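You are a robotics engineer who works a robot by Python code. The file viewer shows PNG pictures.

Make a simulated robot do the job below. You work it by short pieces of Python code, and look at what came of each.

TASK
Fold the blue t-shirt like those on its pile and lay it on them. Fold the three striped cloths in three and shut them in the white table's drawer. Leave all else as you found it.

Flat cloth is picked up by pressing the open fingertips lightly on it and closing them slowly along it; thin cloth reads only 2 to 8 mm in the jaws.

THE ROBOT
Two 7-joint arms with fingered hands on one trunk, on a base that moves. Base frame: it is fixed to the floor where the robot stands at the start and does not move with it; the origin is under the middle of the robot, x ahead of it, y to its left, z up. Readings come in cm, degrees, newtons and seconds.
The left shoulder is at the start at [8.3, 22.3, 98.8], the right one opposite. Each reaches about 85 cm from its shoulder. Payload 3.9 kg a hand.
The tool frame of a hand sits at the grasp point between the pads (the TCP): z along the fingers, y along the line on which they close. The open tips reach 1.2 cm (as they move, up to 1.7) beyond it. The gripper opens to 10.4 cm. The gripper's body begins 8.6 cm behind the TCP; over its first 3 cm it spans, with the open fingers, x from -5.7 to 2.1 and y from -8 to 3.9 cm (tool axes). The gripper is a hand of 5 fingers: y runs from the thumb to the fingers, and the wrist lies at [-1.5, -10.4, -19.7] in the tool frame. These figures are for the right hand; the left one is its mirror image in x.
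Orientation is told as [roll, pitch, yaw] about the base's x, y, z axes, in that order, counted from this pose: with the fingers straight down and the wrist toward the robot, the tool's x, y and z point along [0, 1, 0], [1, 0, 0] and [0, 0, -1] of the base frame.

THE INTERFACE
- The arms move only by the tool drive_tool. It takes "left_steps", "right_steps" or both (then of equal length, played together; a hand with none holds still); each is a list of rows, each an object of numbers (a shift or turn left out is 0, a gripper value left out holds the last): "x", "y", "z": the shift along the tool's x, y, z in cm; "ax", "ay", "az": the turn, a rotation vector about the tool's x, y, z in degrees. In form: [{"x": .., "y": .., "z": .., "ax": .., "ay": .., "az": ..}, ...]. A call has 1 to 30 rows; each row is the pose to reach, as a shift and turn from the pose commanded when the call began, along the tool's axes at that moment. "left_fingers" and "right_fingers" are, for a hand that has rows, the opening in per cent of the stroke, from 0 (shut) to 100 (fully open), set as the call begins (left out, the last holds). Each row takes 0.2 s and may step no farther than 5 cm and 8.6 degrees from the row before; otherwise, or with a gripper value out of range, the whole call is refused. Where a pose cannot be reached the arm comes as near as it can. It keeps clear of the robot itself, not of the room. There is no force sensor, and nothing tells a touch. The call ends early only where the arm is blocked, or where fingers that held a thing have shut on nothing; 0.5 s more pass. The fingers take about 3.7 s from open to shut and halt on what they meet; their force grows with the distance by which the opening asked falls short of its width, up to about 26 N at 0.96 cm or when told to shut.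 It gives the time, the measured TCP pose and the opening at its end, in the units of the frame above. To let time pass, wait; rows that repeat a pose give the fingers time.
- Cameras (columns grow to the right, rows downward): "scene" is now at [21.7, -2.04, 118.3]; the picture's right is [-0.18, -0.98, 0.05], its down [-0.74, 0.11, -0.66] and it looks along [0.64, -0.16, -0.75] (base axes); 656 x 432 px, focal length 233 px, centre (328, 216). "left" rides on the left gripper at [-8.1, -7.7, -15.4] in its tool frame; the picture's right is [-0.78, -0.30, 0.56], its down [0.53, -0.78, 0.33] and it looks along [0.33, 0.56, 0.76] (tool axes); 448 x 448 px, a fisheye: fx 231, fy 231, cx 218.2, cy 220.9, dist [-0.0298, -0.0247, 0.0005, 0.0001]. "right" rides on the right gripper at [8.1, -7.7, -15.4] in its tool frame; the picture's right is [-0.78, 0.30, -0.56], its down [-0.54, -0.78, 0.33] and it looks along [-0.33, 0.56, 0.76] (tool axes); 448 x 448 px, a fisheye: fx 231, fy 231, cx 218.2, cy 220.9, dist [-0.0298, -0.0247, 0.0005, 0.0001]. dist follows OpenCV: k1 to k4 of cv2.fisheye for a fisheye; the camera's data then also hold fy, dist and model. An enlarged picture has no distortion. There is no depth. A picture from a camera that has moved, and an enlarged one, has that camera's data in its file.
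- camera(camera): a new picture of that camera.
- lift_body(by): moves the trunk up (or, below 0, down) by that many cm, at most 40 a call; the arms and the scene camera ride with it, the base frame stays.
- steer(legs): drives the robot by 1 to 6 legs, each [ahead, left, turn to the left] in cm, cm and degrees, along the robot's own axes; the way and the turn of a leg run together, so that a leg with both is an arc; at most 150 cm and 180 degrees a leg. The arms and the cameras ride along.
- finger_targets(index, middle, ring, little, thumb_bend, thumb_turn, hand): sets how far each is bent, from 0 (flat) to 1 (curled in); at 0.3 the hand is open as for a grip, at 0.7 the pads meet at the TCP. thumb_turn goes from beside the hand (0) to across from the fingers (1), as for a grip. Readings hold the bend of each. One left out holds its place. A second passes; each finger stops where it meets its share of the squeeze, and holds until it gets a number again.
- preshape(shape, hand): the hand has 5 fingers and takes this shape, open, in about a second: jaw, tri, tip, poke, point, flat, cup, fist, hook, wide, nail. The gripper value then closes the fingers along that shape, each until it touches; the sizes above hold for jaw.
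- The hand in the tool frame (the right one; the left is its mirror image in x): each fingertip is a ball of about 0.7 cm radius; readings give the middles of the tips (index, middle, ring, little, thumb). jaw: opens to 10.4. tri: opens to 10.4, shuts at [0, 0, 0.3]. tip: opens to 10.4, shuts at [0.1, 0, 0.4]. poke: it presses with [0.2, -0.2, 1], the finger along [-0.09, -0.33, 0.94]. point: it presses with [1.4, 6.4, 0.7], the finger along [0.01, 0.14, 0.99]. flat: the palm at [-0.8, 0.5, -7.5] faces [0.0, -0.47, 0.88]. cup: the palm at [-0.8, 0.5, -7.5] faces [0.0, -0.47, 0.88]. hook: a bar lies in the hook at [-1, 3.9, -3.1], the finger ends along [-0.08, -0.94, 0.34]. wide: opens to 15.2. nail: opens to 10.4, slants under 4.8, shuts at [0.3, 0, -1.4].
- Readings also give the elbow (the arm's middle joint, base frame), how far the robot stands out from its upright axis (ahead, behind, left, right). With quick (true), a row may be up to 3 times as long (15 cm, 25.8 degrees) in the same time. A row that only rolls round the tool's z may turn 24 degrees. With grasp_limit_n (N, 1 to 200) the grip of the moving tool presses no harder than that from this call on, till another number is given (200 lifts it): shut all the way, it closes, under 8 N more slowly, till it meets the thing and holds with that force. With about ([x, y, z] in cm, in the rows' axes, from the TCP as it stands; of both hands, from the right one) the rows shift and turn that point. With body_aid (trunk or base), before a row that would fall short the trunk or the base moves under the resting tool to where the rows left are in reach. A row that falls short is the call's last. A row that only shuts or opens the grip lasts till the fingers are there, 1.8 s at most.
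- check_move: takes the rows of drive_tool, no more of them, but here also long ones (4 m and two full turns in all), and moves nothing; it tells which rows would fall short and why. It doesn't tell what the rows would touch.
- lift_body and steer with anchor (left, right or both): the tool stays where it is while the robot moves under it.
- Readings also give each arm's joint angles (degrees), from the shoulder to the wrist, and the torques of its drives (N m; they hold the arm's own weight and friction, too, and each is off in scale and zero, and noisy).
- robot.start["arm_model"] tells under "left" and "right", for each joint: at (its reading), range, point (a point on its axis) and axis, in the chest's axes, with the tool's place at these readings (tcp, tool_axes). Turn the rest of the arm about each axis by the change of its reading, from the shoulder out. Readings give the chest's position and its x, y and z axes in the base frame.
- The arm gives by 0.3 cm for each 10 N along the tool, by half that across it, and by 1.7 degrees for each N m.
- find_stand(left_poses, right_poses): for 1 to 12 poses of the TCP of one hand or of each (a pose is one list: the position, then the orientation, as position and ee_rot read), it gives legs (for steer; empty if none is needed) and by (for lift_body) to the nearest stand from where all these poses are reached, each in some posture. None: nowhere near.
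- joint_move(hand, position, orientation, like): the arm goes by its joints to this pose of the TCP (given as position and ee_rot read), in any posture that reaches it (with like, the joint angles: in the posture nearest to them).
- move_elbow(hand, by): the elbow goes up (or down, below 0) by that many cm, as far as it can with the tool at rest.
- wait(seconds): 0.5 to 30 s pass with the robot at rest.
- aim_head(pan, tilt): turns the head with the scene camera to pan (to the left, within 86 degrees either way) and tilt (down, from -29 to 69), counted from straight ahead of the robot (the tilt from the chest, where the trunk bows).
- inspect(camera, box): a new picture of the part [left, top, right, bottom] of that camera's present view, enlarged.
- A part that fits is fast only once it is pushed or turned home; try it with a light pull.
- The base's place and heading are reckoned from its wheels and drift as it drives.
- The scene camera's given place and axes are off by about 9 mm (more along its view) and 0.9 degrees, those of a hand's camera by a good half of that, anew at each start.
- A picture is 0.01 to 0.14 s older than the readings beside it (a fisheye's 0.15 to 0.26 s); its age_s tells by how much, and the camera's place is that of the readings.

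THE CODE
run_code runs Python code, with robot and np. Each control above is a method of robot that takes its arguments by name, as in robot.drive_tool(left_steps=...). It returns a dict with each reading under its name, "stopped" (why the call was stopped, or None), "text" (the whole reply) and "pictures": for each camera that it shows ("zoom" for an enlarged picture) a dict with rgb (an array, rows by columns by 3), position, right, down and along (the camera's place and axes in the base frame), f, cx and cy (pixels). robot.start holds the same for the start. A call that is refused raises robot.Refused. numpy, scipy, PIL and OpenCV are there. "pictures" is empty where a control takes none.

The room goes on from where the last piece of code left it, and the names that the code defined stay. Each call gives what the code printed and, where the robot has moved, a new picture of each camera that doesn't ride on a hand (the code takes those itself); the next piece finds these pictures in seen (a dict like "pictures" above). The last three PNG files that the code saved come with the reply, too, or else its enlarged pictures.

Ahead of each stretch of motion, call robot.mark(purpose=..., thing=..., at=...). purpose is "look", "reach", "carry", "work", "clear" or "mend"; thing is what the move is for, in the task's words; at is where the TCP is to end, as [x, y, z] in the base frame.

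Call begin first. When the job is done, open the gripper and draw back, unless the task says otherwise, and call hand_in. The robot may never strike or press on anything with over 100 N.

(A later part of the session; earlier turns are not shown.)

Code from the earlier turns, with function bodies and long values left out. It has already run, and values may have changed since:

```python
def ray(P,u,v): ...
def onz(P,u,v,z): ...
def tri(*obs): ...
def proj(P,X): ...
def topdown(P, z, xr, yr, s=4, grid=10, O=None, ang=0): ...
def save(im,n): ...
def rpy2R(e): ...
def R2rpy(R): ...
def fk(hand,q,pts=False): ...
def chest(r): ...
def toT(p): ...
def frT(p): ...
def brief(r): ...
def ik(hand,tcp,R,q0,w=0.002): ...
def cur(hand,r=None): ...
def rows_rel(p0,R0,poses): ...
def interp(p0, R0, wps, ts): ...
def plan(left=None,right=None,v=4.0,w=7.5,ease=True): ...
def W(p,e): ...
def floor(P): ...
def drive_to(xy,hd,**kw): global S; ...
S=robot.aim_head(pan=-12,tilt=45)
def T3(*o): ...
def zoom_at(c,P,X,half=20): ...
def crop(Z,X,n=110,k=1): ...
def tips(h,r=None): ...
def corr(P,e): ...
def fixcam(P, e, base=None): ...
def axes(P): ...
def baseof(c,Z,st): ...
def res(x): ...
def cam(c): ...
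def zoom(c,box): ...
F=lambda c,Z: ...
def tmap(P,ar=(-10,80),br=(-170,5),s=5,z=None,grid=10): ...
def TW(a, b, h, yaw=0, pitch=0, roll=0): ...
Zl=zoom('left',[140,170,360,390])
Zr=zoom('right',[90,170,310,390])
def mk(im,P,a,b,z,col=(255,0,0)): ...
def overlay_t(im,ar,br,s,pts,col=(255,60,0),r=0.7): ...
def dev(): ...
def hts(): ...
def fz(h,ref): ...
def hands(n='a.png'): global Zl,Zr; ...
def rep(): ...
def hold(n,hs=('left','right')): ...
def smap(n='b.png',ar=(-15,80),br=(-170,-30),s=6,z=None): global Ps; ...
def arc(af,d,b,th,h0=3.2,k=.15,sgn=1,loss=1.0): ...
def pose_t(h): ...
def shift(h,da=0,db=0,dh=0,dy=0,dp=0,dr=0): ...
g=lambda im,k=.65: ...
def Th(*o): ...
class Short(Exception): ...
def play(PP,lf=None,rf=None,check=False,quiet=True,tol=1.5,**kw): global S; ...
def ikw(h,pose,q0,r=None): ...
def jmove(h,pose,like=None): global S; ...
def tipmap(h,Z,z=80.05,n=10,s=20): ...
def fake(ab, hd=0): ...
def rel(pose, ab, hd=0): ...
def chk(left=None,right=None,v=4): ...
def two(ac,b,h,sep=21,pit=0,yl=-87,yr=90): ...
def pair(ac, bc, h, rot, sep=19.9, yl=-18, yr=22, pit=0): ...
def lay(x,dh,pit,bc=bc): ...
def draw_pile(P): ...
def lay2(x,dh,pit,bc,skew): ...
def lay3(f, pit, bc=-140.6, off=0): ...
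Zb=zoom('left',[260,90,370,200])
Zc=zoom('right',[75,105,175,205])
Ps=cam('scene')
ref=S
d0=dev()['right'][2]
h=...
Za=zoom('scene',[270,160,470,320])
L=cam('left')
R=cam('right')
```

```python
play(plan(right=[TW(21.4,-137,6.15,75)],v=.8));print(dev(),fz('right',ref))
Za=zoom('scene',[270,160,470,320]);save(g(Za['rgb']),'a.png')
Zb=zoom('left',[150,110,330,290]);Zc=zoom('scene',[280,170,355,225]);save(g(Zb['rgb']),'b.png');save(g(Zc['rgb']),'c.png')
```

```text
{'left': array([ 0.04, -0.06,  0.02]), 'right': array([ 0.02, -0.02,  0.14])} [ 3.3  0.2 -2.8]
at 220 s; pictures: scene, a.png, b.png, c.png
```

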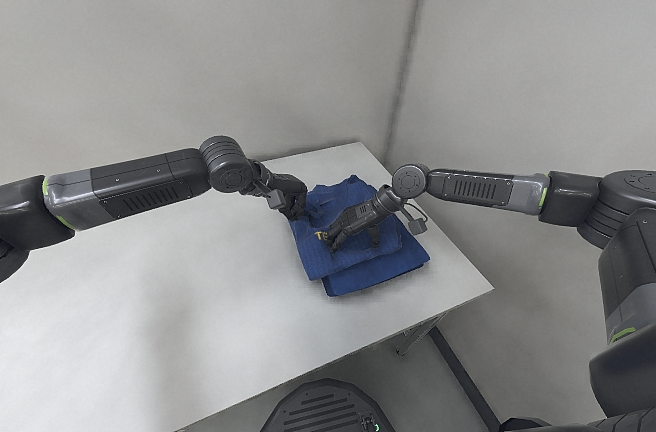

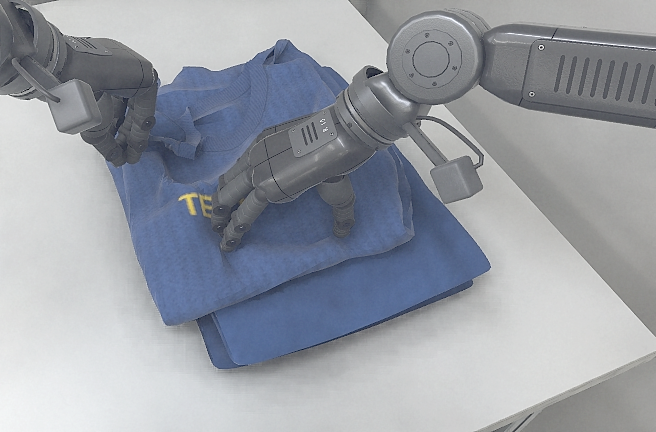

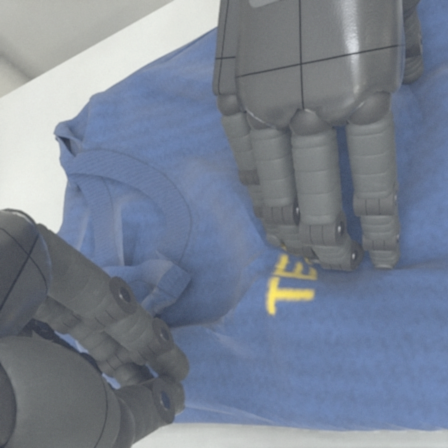

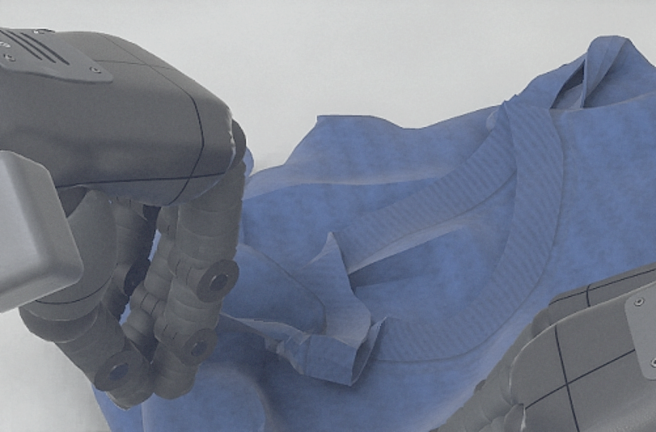

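```python
print('neck point',Th((Zc,352,385),(Zb,190,276)),'seam',Th((Zc,300,375),(Zb,150,312)))
play(plan(left=[TW(33,-128,13,-45),TW(35,-131,11,-20)],right=[TW(21.4,-137,10,75),TW(16,-149,13,25)],v=[2,3]),lf=38,quiet=False)
Za=zoom('scene',[270,160,470,320]);save(g(Za['rgb']),'a.png');hands('b.png');save(np.hstack([tipmap('left',Zl,z=86.2),tipmap('right',Zr,z=84)]),'c.png')
```

```text
neck point (array([  33.4, -132. ,    6.5]), [0.06, 0.06]) seam (array([  40.2, -132.1,    0.6]), [0.46, 0.46])
t 224.3 stopped None base [22.02, -98.82, -25.1] chest [20.47, -98.25, 115.65] bow 3.1 travel [-27.1, 12.0] out [63.0, 38.0, 30.0, 62.0]
  left [69.51, -129.22, 90.3] [-0.2, 0.1, -35.2] open 3.83 q [91.0, 6.6, -96.9, 79.2, 54.1, -67.6, 72.1] elbow [63.9, -91.7, 114.1]
  right [46.47, -141.53, 92.33] [0.2, -0.2, 9.7] open 9.6 q [97.6, 81.6, -101.7, 124.3, 79.9, -46.9, 10.9] elbow [7.1, -151.8, 115.6]
at 224 s; pictures: scene, a.png, b.png, c.png
```

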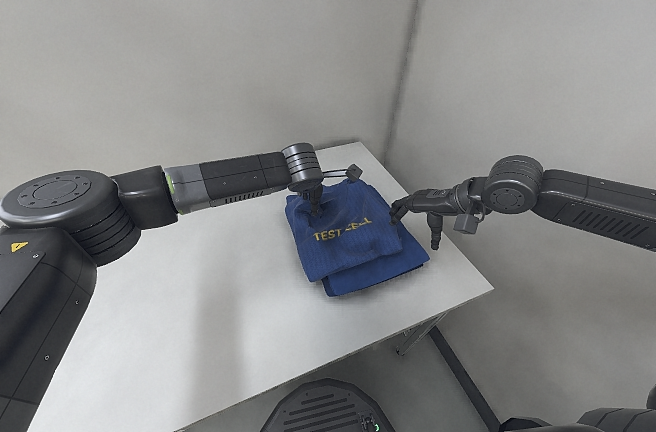

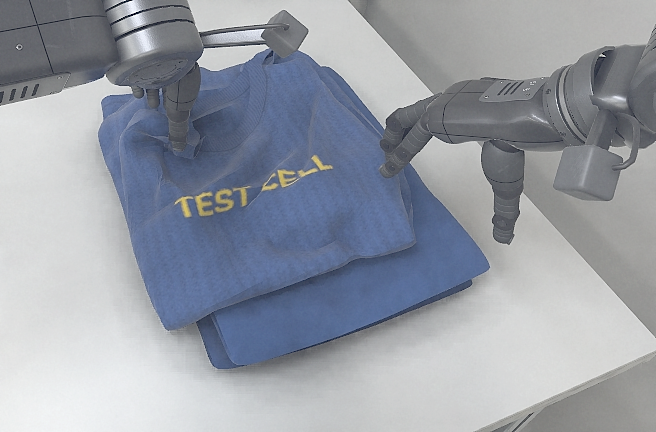

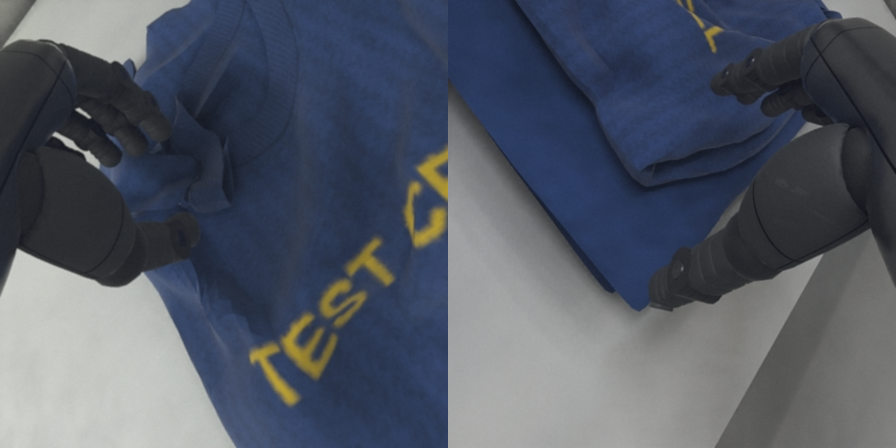

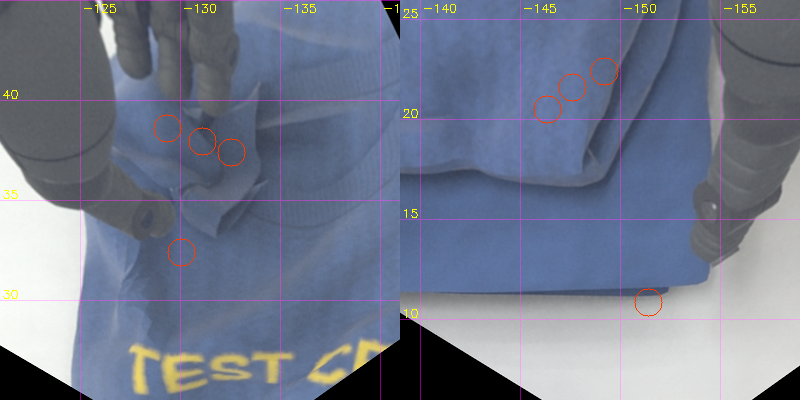

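```python
play(plan(left=[TW(34.6,-131.4,7.3,-20,-10)],v=1.3,w=4))
play(hold(7,('left',)),lf=0)
play(plan(left=[TW(37,-131.6,10.5,-20,-3)],v=1));print(S['left_opening'],S['left_fingertips'])
Za=zoom('scene',[280,170,385,245]);save(g(Za['rgb']),'a.png');hands('b.png');Zc=zoom('right',[150,20,330,200]);save(g(Zc['rgb']),'c.png')
```

```text
0.0 [[-0.79, 0.69, 0.47], [1.33, 0.34, 0.43], [2.82, -0.01, -0.07], [4.16, 0.18, -1.19], [-0.04, -0.35, 0.3]]
at 231 s; pictures: scene, a.png, b.png, c.png
```

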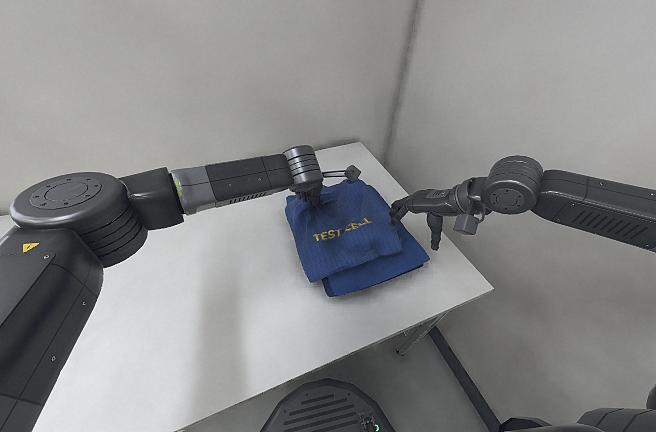

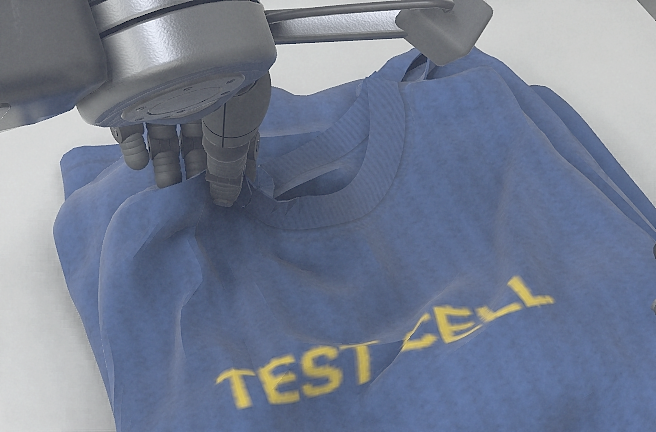

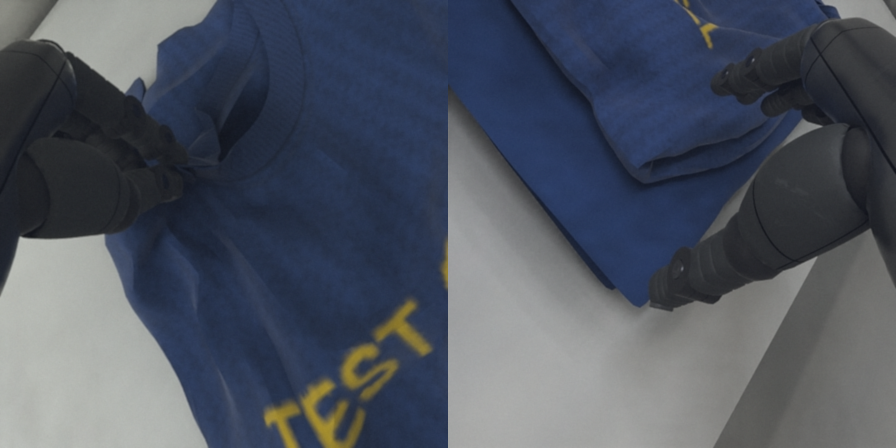

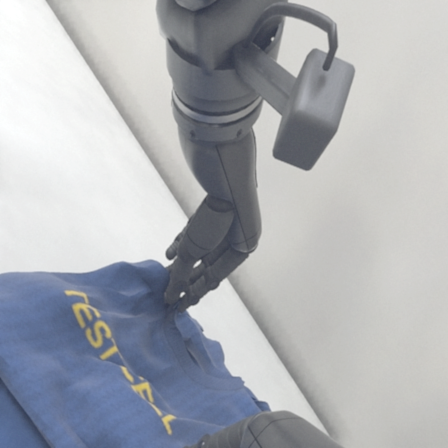

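```python
play(plan(left=[TW(38,-131.6,9.5,-20,0)],v=1))
play(hold(4,('left',)),lf=35)
Za=zoom('scene',[280,170,385,245]);save(g(Za['rgb']),'a.png');hands('b.png');Zc=zoom('right',[170,90,290,210]);save(g(Zc['rgb']),'c.png')
```

```text
at 233 s; pictures: scene, a.png, b.png, c.png
```

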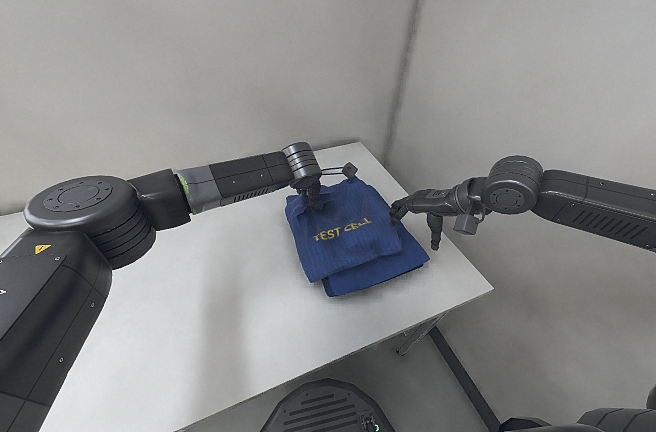

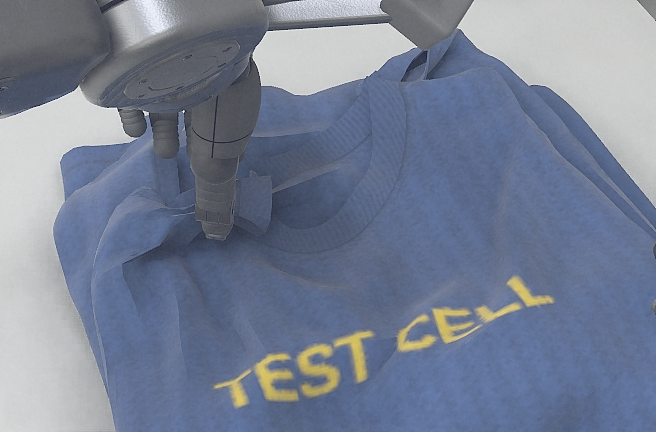

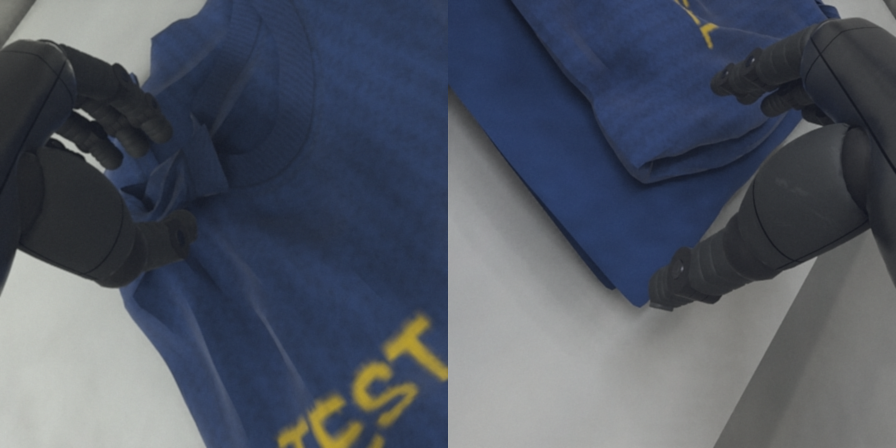

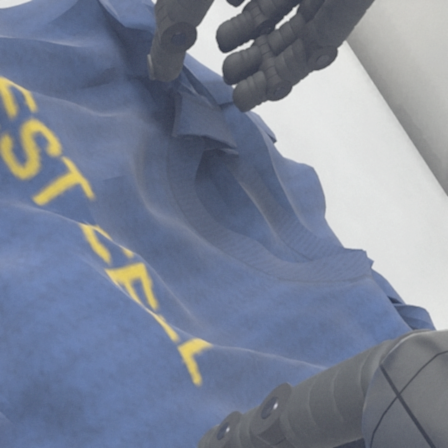

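```python
def tipW(h,i,a,b,hb,yaw,pit=0,roll=0):
    # pose that puts the underside of fingertip i at table point (a,b) and height hb
    p,R=TW(a,b,hb+.8,yaw,pit,roll);return (p-R@np.array(S[h+'_fingertips'][i]),R)
play(plan(left=[tipW('left',4,34,-131.2,7.5,-15,-18),tipW('left',4,34.5,-131.3,6.2,-15,-22),tipW('left',4,42,-131,6.1,-18,-28),tipW('left',4,49.5,-130.5,5.6,-22,-30),tipW('left',4,50,-130,10,-22,-30)],v=[1.3,1,1.1,1.1,2],w=5))
Za=zoom('scene',[270,160,470,320]);save(g(Za['rgb']),'a.png');hands('b.png');Zc=zoom('right',[150,70,310,230]);save(g(Zc['rgb']),'c.png')
```

```text
at 238 s; pictures: scene, a.png, b.png, c.png
```

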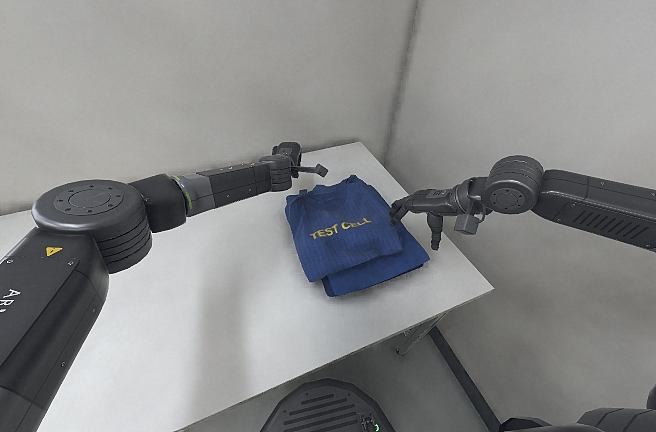

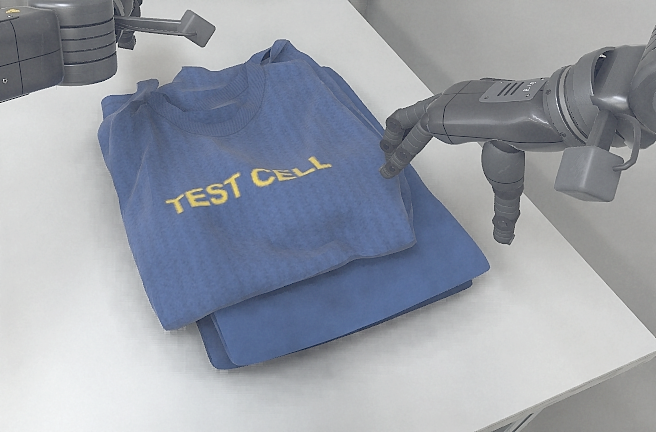

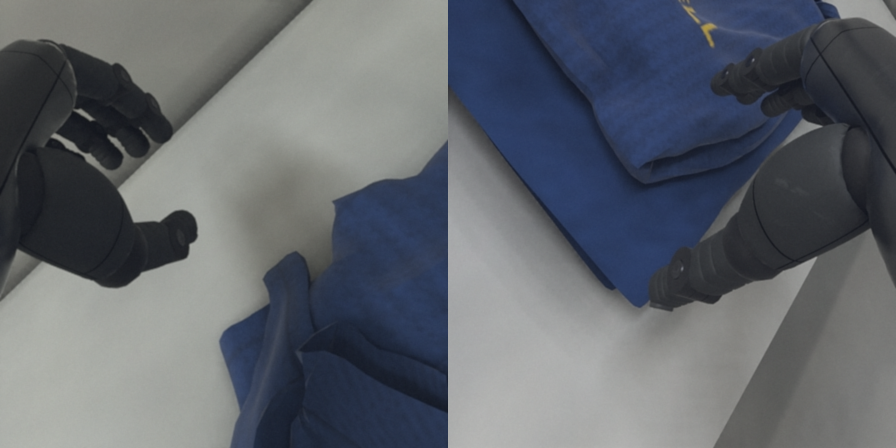

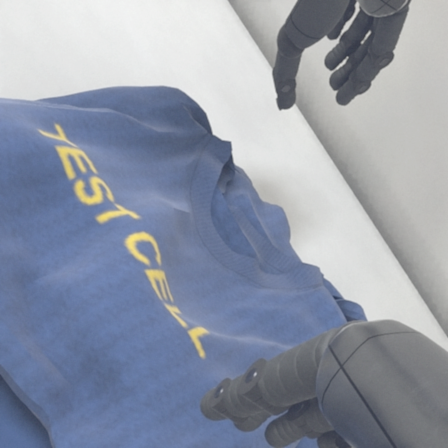

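```python
robot.mark(purpose='mend',thing='blue t-shirt',at=list(TW(18,-130.5,5)[0]))
play(plan(left=[TW(25,-129,12,-25,-15),TW(18,-130.3,8,-25,-12)],right=[TW(17,-147,11,36,-8),TW(18.3,-146,8,36,-12)],v=[3.5,2]),lf=55,rf=55,quiet=False)
hands('b.png');save(np.hstack([tipmap('left',Zl,z=83.3),tipmap('right',Zr,z=83.3)]),'c.png')
```

```text
t 241.0 stopped None base [22.02, -98.82, -25.1] chest [20.47, -98.24, 115.54] bow 3.2 travel [-27.1, 12.0] out [49.0, 38.0, 30.0, 61.0]
  left [53.27, -124.0, 87.33] [-0.2, -12.0, -40.0] open 5.68 q [89.9, 5.0, -108.4, 115.9, 29.9, -85.7, 106.9] elbow [63.6, -92.5, 112.9]
  right [49.49, -139.2, 87.29] [0.1, -11.9, 20.8] open 5.71 q [88.0, 78.6, -105.8, 119.1, 85.3, -23.7, -8.5] elbow [8.7, -152.1, 114.1]
at 241 s; pictures: scene, b.png, c.png
```

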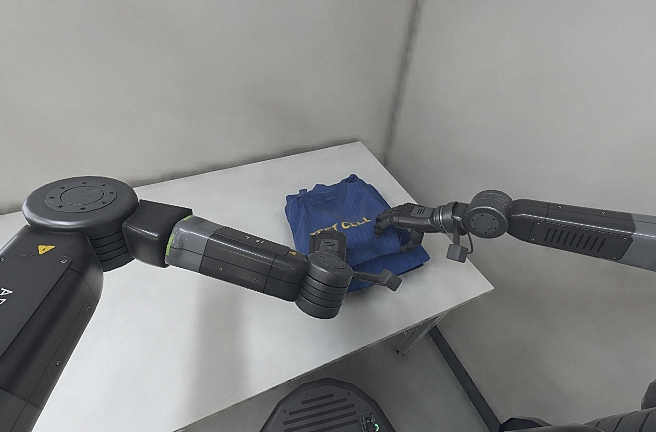

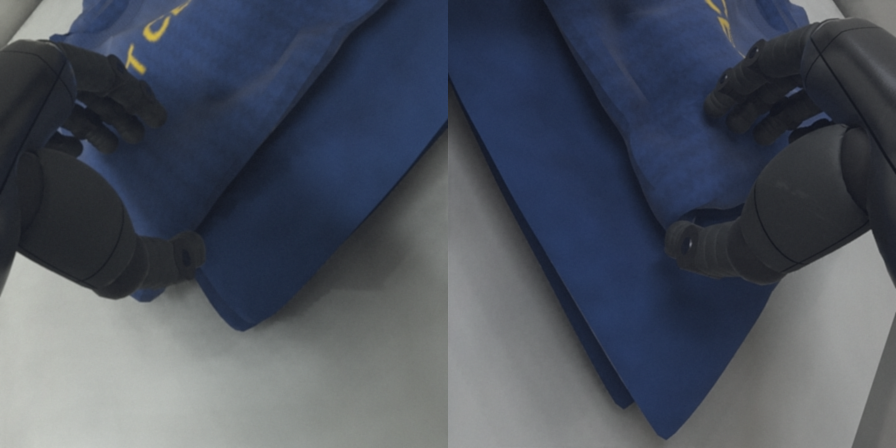

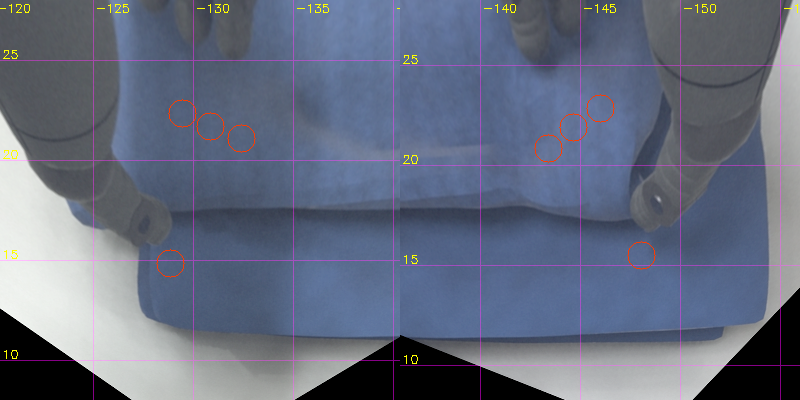

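```python
gl=[18.7,-130.9];gr=[18.7,-145.5]
play(plan(left=[TW(*gl,5.0,-25,-12)],right=[TW(*gr,5.0,36,-12)],v=.9));rep()
dz={h:dev()[h][2] for h in('left','right')}
hl=5.0+dz['left']-.4 if dz['left']>.15 else 4.5;hr=5.0+dz['right']-.4 if dz['right']>.15 else 4.5
def closing(g,h0,yaw,pit,trav,n=11,lag=1,dh=0):
    u=np.array([np.cos(np.radians(yaw)),np.sin(np.radians(yaw))])
    return [TW(*(np.array(g)+u*trav*f),h0+dh*f,yaw,pit) for f in np.clip((np.arange(n+1)+1-lag)/(n-1),0,1)]
play({'left':closing(gl,hl,-25,-12,2.4,dh=.5),'right':closing(gr,hr,36,-12,2.4,dh=.5)},lf=0,rf=0);rep()
play(plan(left=[shift('left',-.5,0,2.2)],right=[shift('right',-.5,0,2.2)],v=1));rep()
hands('b.png');Za=zoom('scene',[270,160,470,320]);save(g(Za['rgb']),'a.png')
L=cam('left');R=cam('right');save(np.hstack([g(L['rgb']),g(R['rgb'])]),'c.png')
```

```text
{'left': 6.04, 'right': 6.07} {'left': array([-0.29,  0.03,  1.04]), 'right': array([-0.1 , -0.01,  1.07])} [  2.   -6.1 -27.8] [  4.3   3.8 -23.4] 
  tips [1.09, 3.52, 0.42] [0.3, -3.65, 0.28] [-1.03, 3.67, 0.35] [-0.05, -3.58, 0.36] open 5.74 5.68
{'left': 6.34, 'right': 6.57} {'left': array([-0.12, -0.08,  0.2 ]), 'right': array([ 0.02, -0.04,  0.4 ])} [-0.6  0.9 -5.5] [ 1.   1.2 -9.7] 
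  tips [1.19, 0.14, 0.35] [-0.15, -1.25, 0.31] [-1.11, 0.54, 0.36] [-0.06, -1.44, 0.27] open 0.0 0.03
{'left': 8.31, 'right': 8.43} {'left': array([ 0.06, -0.05, -0.03]), 'right': array([ 0.04, -0.01,  0.06])} [-2.  -1.1 -1.9] [ 2.7  1.2 -4.9] 
  tips [1.0, 0.2, 0.37] [-0.16, -1.23, 0.33] [-1.33, 0.3, 0.47] [-0.04, -1.5, 0.39] open 0.0 0.0
at 247 s; pictures: scene, b.png, a.png, c.png
```

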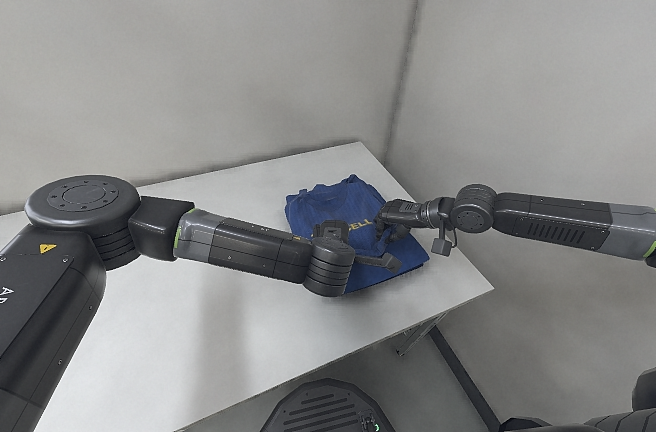

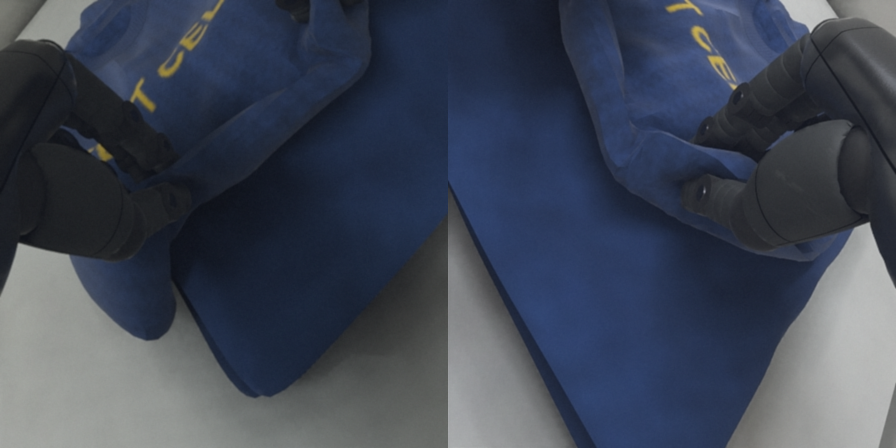

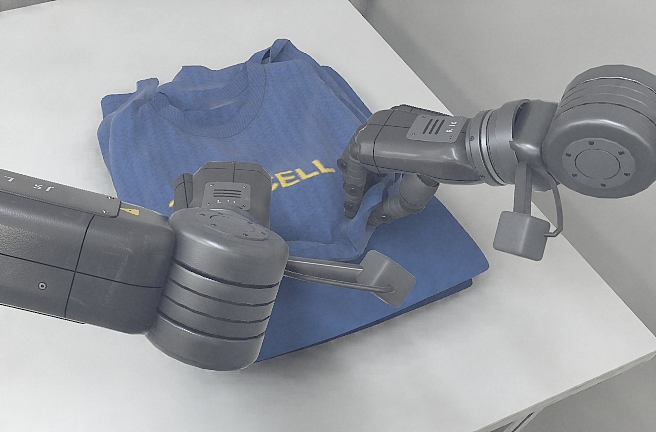

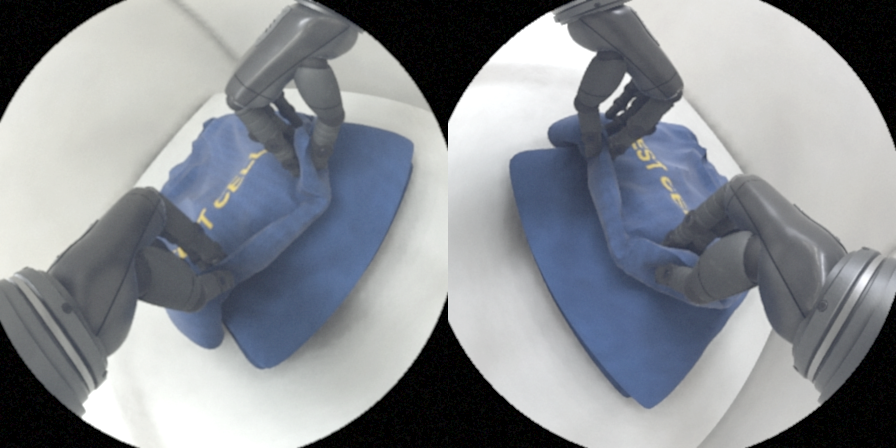

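```python
print(np.round(pose_t('left'),1),np.round(pose_t('right'),1))
play(plan(left=[TW(15.4,-135,8.2,-25,-14)],right=[TW(15.0,-148,8.2,33,-14)],v=.9),quiet=False)
Za=zoom('scene',[270,160,470,320]);save(g(Za['rgb']),'a.png');save(g(tmap(Za,(0,55),(-168,-115),10,z=84.3,grid=5)),'b.png')
L=cam('left');R=cam('right');save(np.hstack([g(L['rgb']),g(R['rgb'])]),'c.png')
```

```text
[  20.4 -131.9    8.3  -25.   -12.    -0. ] [  20.1 -144.1    8.4   36.   -12.    -0. ]
t 249.2 stopped None base [22.02, -98.82, -25.1] chest [20.42, -98.25, 115.61] bow 3.1 travel [-27.1, 12.0] out [44.0, 38.0, 28.0, 62.0]
  left [49.49, -127.83, 87.5] [0.2, -13.8, -40.2] open 0.0 q [82.4, -3.1, -103.2, 110.0, 25.7, -92.8, 102.5] elbow [60.9, -96.4, 109.0]
  right [45.75, -140.24, 87.53] [0.1, -13.8, 17.9] open 0.0 q [87.4, 87.0, -107.2, 123.6, 85.6, -20.8, -11.1] elbow [4.01, -150.9, 114.5]
at 249 s; pictures: scene, a.png, b.png, c.png
```

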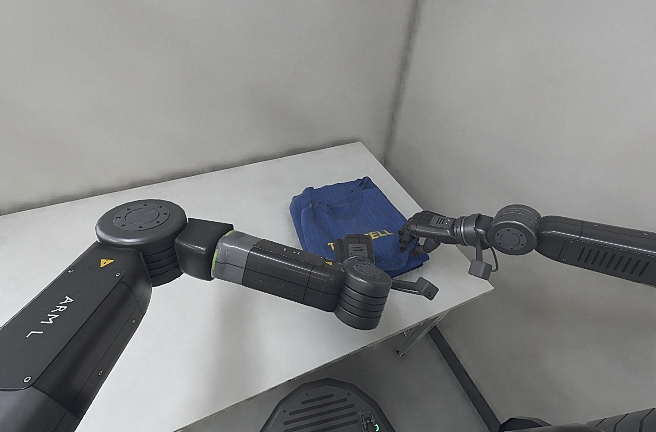

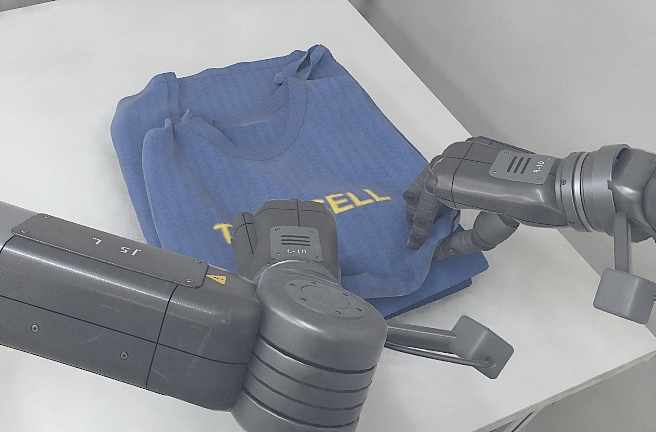

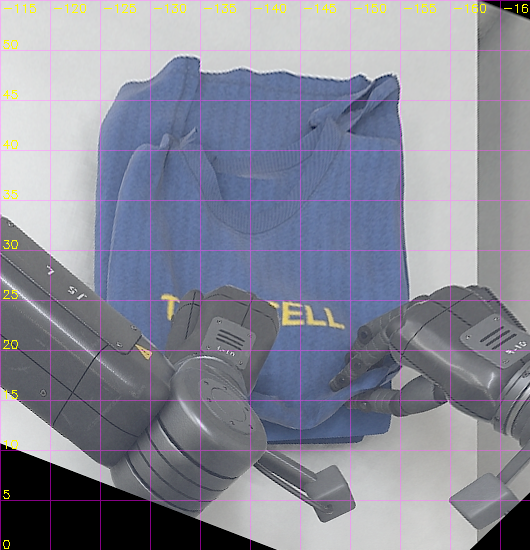

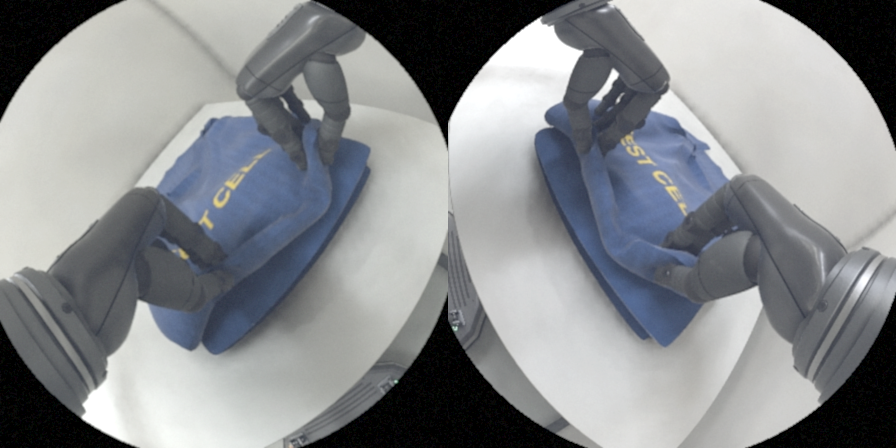

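```python
play(plan(left=[TW(11.6,-135.8,8.2,-25,-8)],right=[TW(11.6,-148.8,8.2,33,-8)],v=.9),quiet=False)
Za=zoom('scene',[270,160,470,320]);save(g(Za['rgb']),'a.png');save(g(tmap(Za,(0,55),(-168,-115),10,z=84.3,grid=5)),'b.png')
L=cam('left');R=cam('right');save(np.hstack([g(L['rgb']),g(R['rgb'])]),'c.png')
```

```text
t 250.8 stopped None base [22.02, -98.82, -25.1] chest [20.4, -98.26, 115.52] bow 3.1 travel [-27.1, 12.0] out [41.0, 38.0, 28.0, 62.0]
  left [45.69, -127.63, 87.49] [0.1, -8.2, -40.3] open 0.0 q [71.7, -5.7, -93.9, 109.6, 23.8, -100.9, 93.0] elbow [58.6, -97.0, 103.4]
  right [42.23, -140.21, 87.56] [0.1, -8.0, 17.8] open 0.0 q [88.6, 91.4, -106.1, 127.7, 83.9, -29.1, -9.4] elbow [1.7, -150.1, 114.7]
at 251 s; pictures: scene, a.png, b.png, c.png
```

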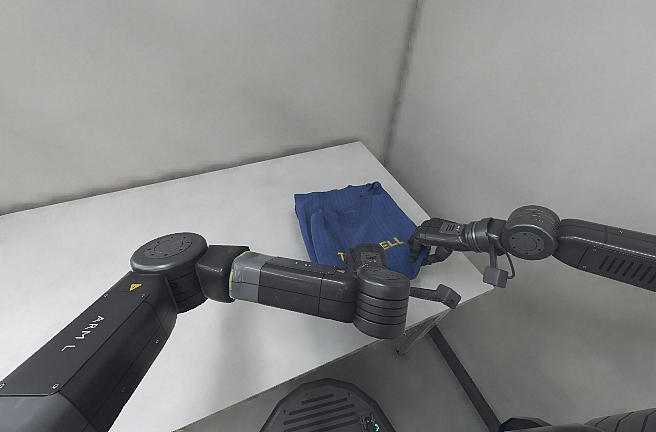

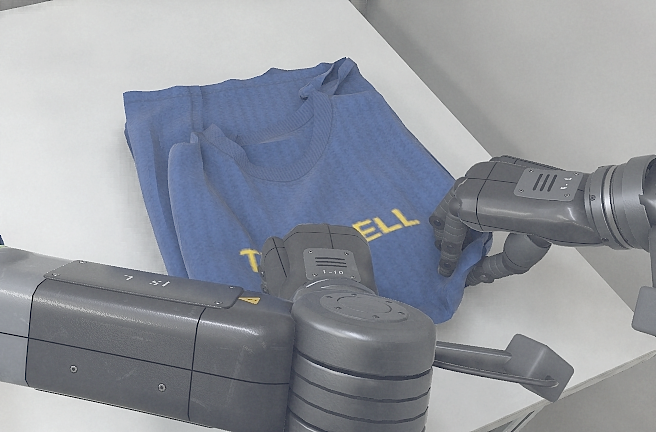

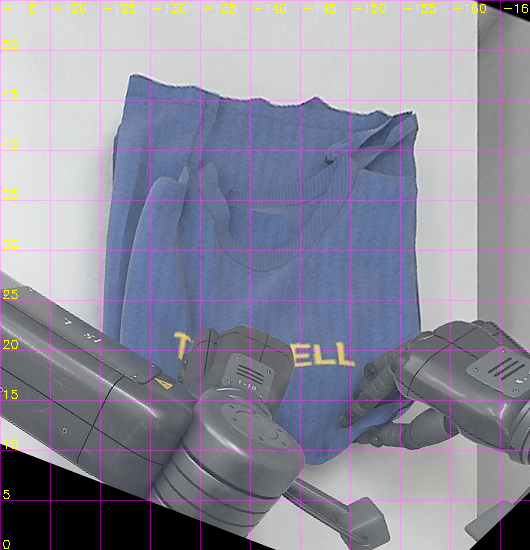

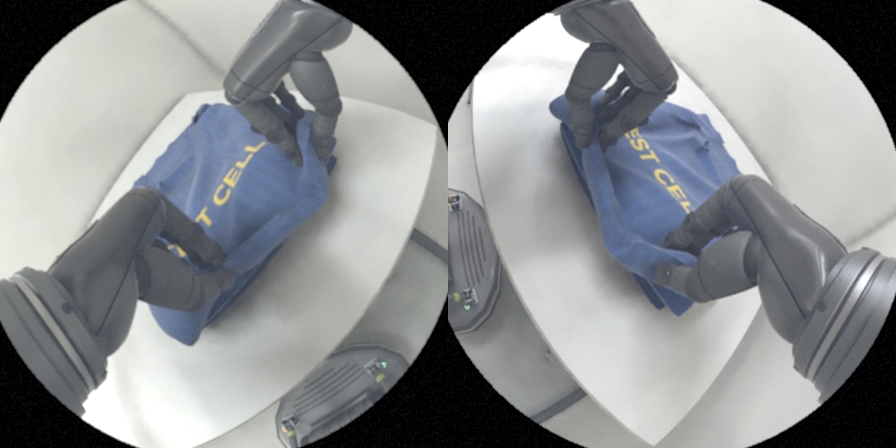

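```python
play(plan(left=[TW(10,-135.8,7.4,-25,-6)],right=[TW(11.6,-148.8,7.4,33,-8)],v=.9))
play(hold(5),lf=40,rf=40)
play(plan(left=[TW(9.5,-135.5,10,-25,-4),TW(14,-131,13.5,-25,0),TW(33,-128,14,-28,0)],right=[TW(11,-149,10,33,-5),TW(16,-151,13.5,32,0),TW(35,-152,14,30,0)],v=[1.5,3,3.5]),quiet=False)
Za=zoom('scene',[270,160,470,320]);save(g(Za['rgb']),'a.png');save(g(tmap(Za,(0,55),(-168,-115),10,z=84.8,grid=5)),'b.png')
hands('c.png')
```

```text
t 257.3 stopped None base [22.02, -98.82, -25.1] chest [20.56, -98.23, 115.71] bow 3.1 travel [-27.1, 12.0] out [67.0, 38.0, 35.0, 54.0]
  left [68.36, -125.74, 93.36] [0.1, 0.0, -43.3] open 4.16 q [83.0, 14.4, -81.2, 90.6, 48.9, -76.1, 58.8] elbow [64.9, -87.3, 110.2]
  right [64.08, -149.43, 93.31] [-0.1, -0.1, 15.0] open 4.22 q [94.6, 51.6, -96.9, 76.8, 103.9, -49.1, -20.0] elbow [24.1, -151.3, 115.9]
at 257 s; pictures: scene, a.png, b.png, c.png
```

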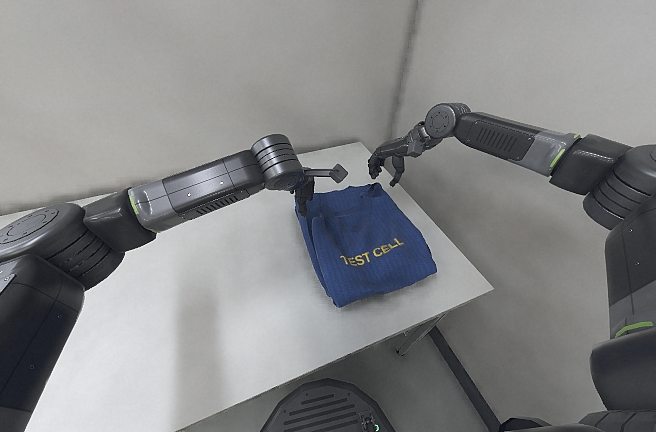

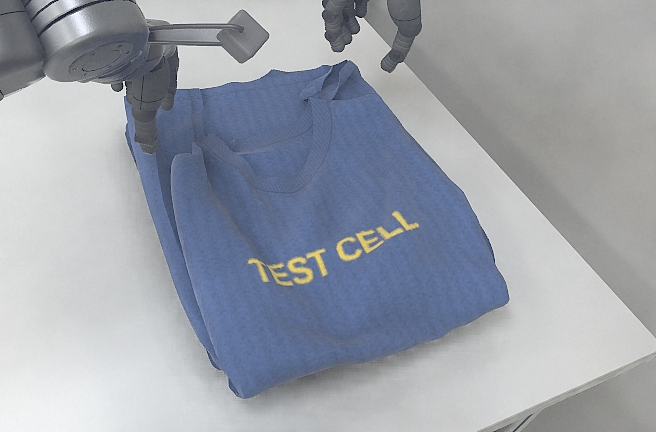

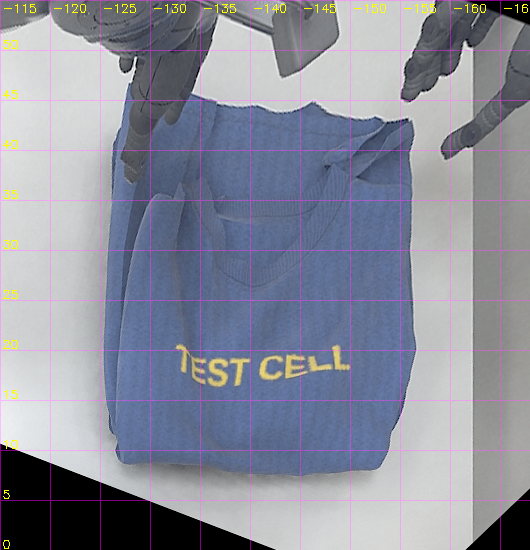

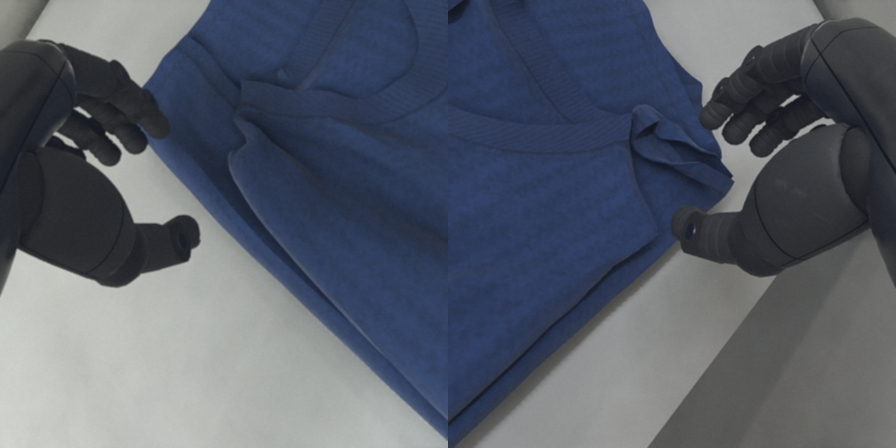

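```python
Zb=zoom('scene',[305,180,395,240]);Zl2=zoom('left',[215,170,315,270]);Zr2=zoom('right',[155,190,255,290])
save(g(Zb['rgb'],.55),'a.png');save(np.hstack([g(Zl2['rgb'],.5),g(Zr2['rgb'],.5)]),'b.png')
```

```text
at 257 s; pictures: a.png, b.png
```

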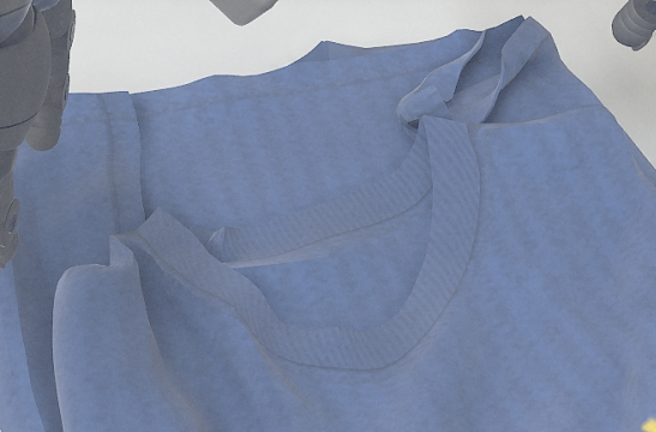

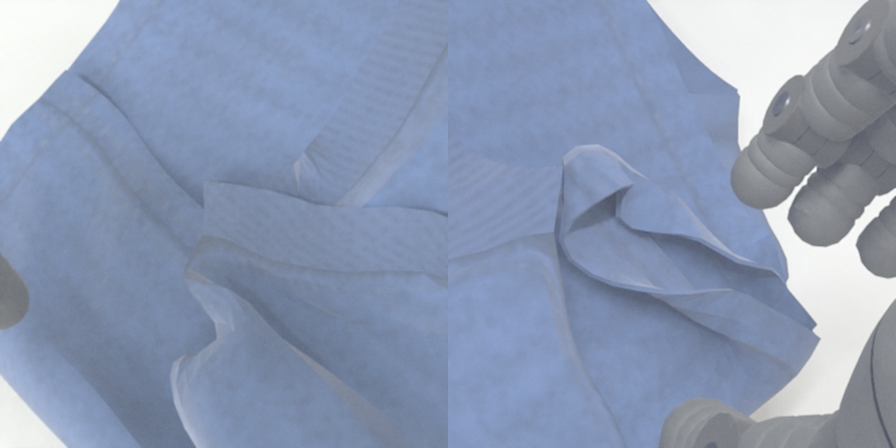

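```python
print('L neck',Th((Zb,159,209),(Zl2,204,182)),'L seam',Th((Zb,112,236),(Zl2,186,277)),'L corner',Th((Zb,62,272),(Zl2,174,366)),'L flap end',Th((Zb,129,93),(Zl2,68,69)),'back collar',Th((Zb,222,229),(Zl2,303,153)))
print('R neck',Th((Zb,422,116),(Zr2,563-448,166)),'R seam',Th((Zb,468,125),(Zr2,555-448,233)),'R corner',Th((Zb,603,107),(Zr,655-448,238)),'curl',Th((Zb,399,105),(Zr2,585-448,146)),'hem R',Th((Zb,530,17),(Zr2,820-448,338)))
```

```text
L neck (array([  37.9, -135.4,    5.1]), [0.08, 0.08]) L seam (array([  35.8, -132.7,    6.5]), [0.04, 0.04]) L corner (array([  34.9, -130.3,    6.1]), [0.08, 0.08]) L flap end (array([  44.5, -136.5,    5.8]), [0.04, 0.04]) back collar (array([  35.5, -137.4,    5.5]), [0.02, 0.02])
R neck (array([  37.4, -147.5,    6.8]), [0.03, 0.03]) R seam (array([  36. , -148.9,    7.1]), [0.07, 0.07]) R corner (array([  33.9, -154.4,    7.9]), [0.22, 0.22]) curl (array([  38.8, -147.3,    6.2]), [0.08, 0.08]) hem R (array([  42.4, -155.7,    6. ]), [0.02, 0.02])
at 257 s; pictures: none, as the robot has not moved
```

```python
robot.mark(purpose='mend',thing='blue t-shirt',at=list(TW(42,-130.5,7.5)[0]))
play(plan(left=[TW(34.4,-131.4,10,-18),TW(34.4,-131.4,6.9,-18)],right=[TW(33.9,-151.7,10.5,8),TW(33.9,-151.7,7.45,8)],v=[2.5,1.2]));rep()
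play(hold(8),lf=0,rf=0)
play(plan(left=[TW(36,-131,9.5,-18)],right=[TW(35.2,-151.9,10,8)],v=1));rep()
Za=zoom('scene',[270,160,470,320]);save(g(Za['rgb']),'a.png');hands('b.png')
L=cam('left');R=cam('right');save(np.hstack([g(L['rgb']),g(R['rgb'])]),'c.png')
```

```text
{'left': 6.91, 'right': 7.46} {'left': array([ 0.06, -0.07,  0.01]), 'right': array([ 0.09, -0.02,  0.01])} [-2.9  3.2  2.9] [ 3.4 -2.5  0.2] 
  tips [1.11, 2.84, 0.43] [-0.03, -2.85, 0.25] [-1.08, 2.76, 0.41] [-0.05, -2.82, 0.35] open 4.36 4.22
{'left': 9.49, 'right': 10.06} {'left': array([ 0.03, -0.09, -0.01]), 'right': array([0.04, 0.01, 0.06])} [-4.4  2.7  3.7] [ 7.7 -3.  -0.3] 
  tips [1.18, 0.31, 0.37] [0.16, -0.4, 0.31] [-1.21, 0.13, 0.37] [-0.09, -0.68, 0.35] open 0.0 0.0
at 266 s; pictures: scene, a.png, b.png, c.png
```

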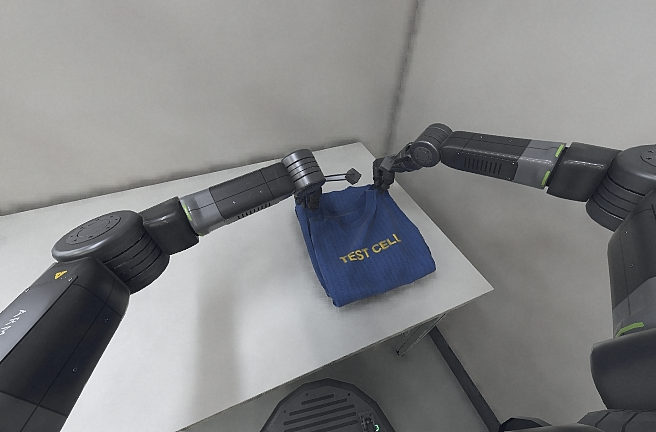

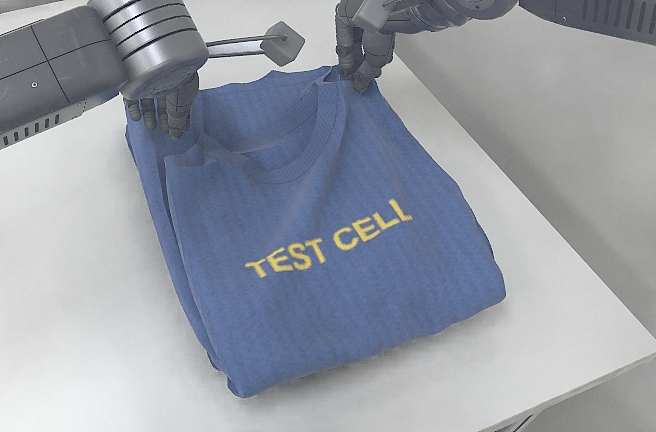

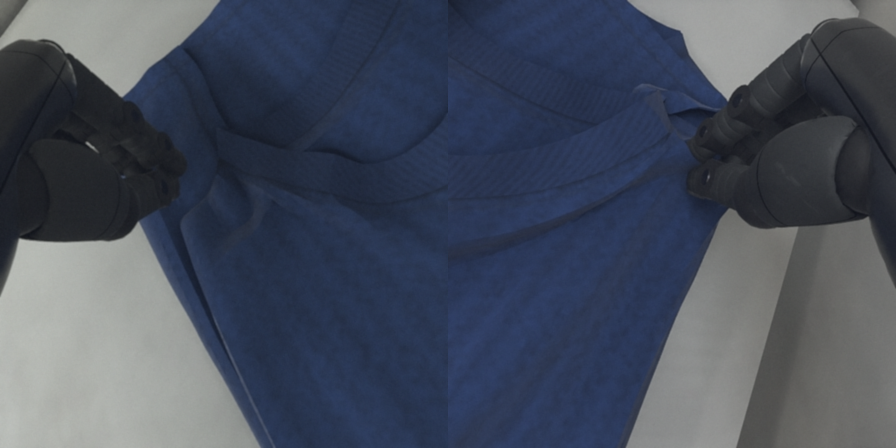

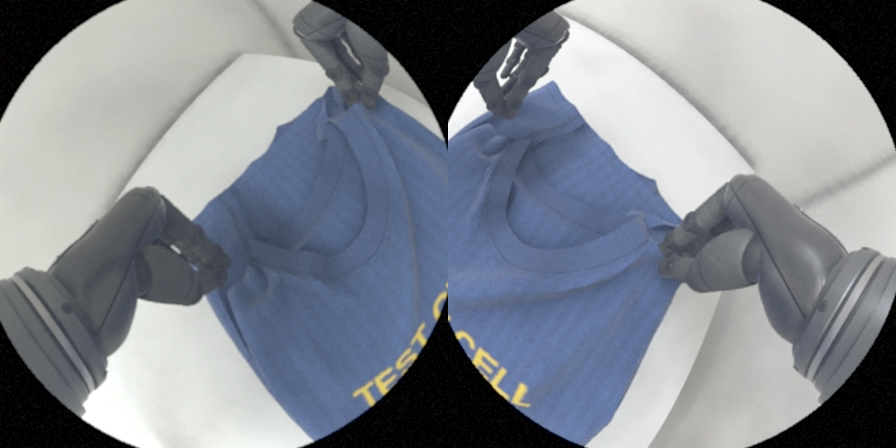

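```python
Zb=zoom('scene',[300,195,360,235]);Zl2=zoom('left',[205,215,305,315]);Zr2=zoom('right',[0,90,100,190])
save(g(Zb['rgb'],.55),'a.png');save(np.hstack([g(Zl2['rgb'],.5),g(Zr2['rgb'],.5)]),'b.png')
```

```text
at 268 s; pictures: a.png, b.png
```

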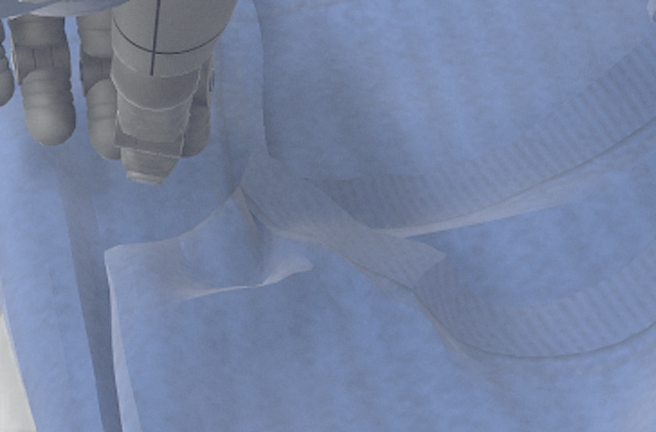

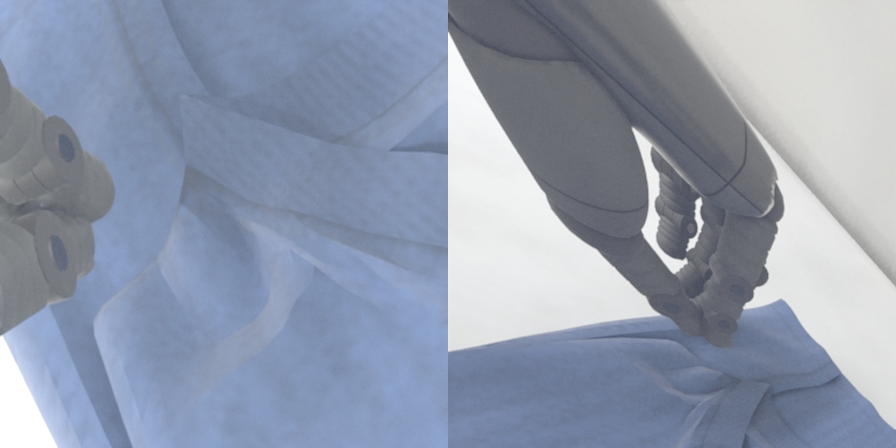

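```python
c1=Th((Zb,106,252),(Zl2,94,324));c2=Th((Zb,256,152),(Zl2,183,95),(Zr2,322,384));c3=Th((Zb,240,190),(Zl2,183,190));c4=Th((Zb,312,266),(Zl2,315,262));print(c1,c2,c3,c4)
```

```text
(array([  35.1, -129.2,    6.3]), [0.05, 0.05]) (array([  37.9, -134.4,    5.7]), [0.14, 0.11, 0.13]) (array([  35.3, -133. ,    7.1]), [0.09, 0.09]) (array([  32.4, -134. ,    6.7]), [0.06, 0.06])
at 268 s; pictures: none, as the robot has not moved
```

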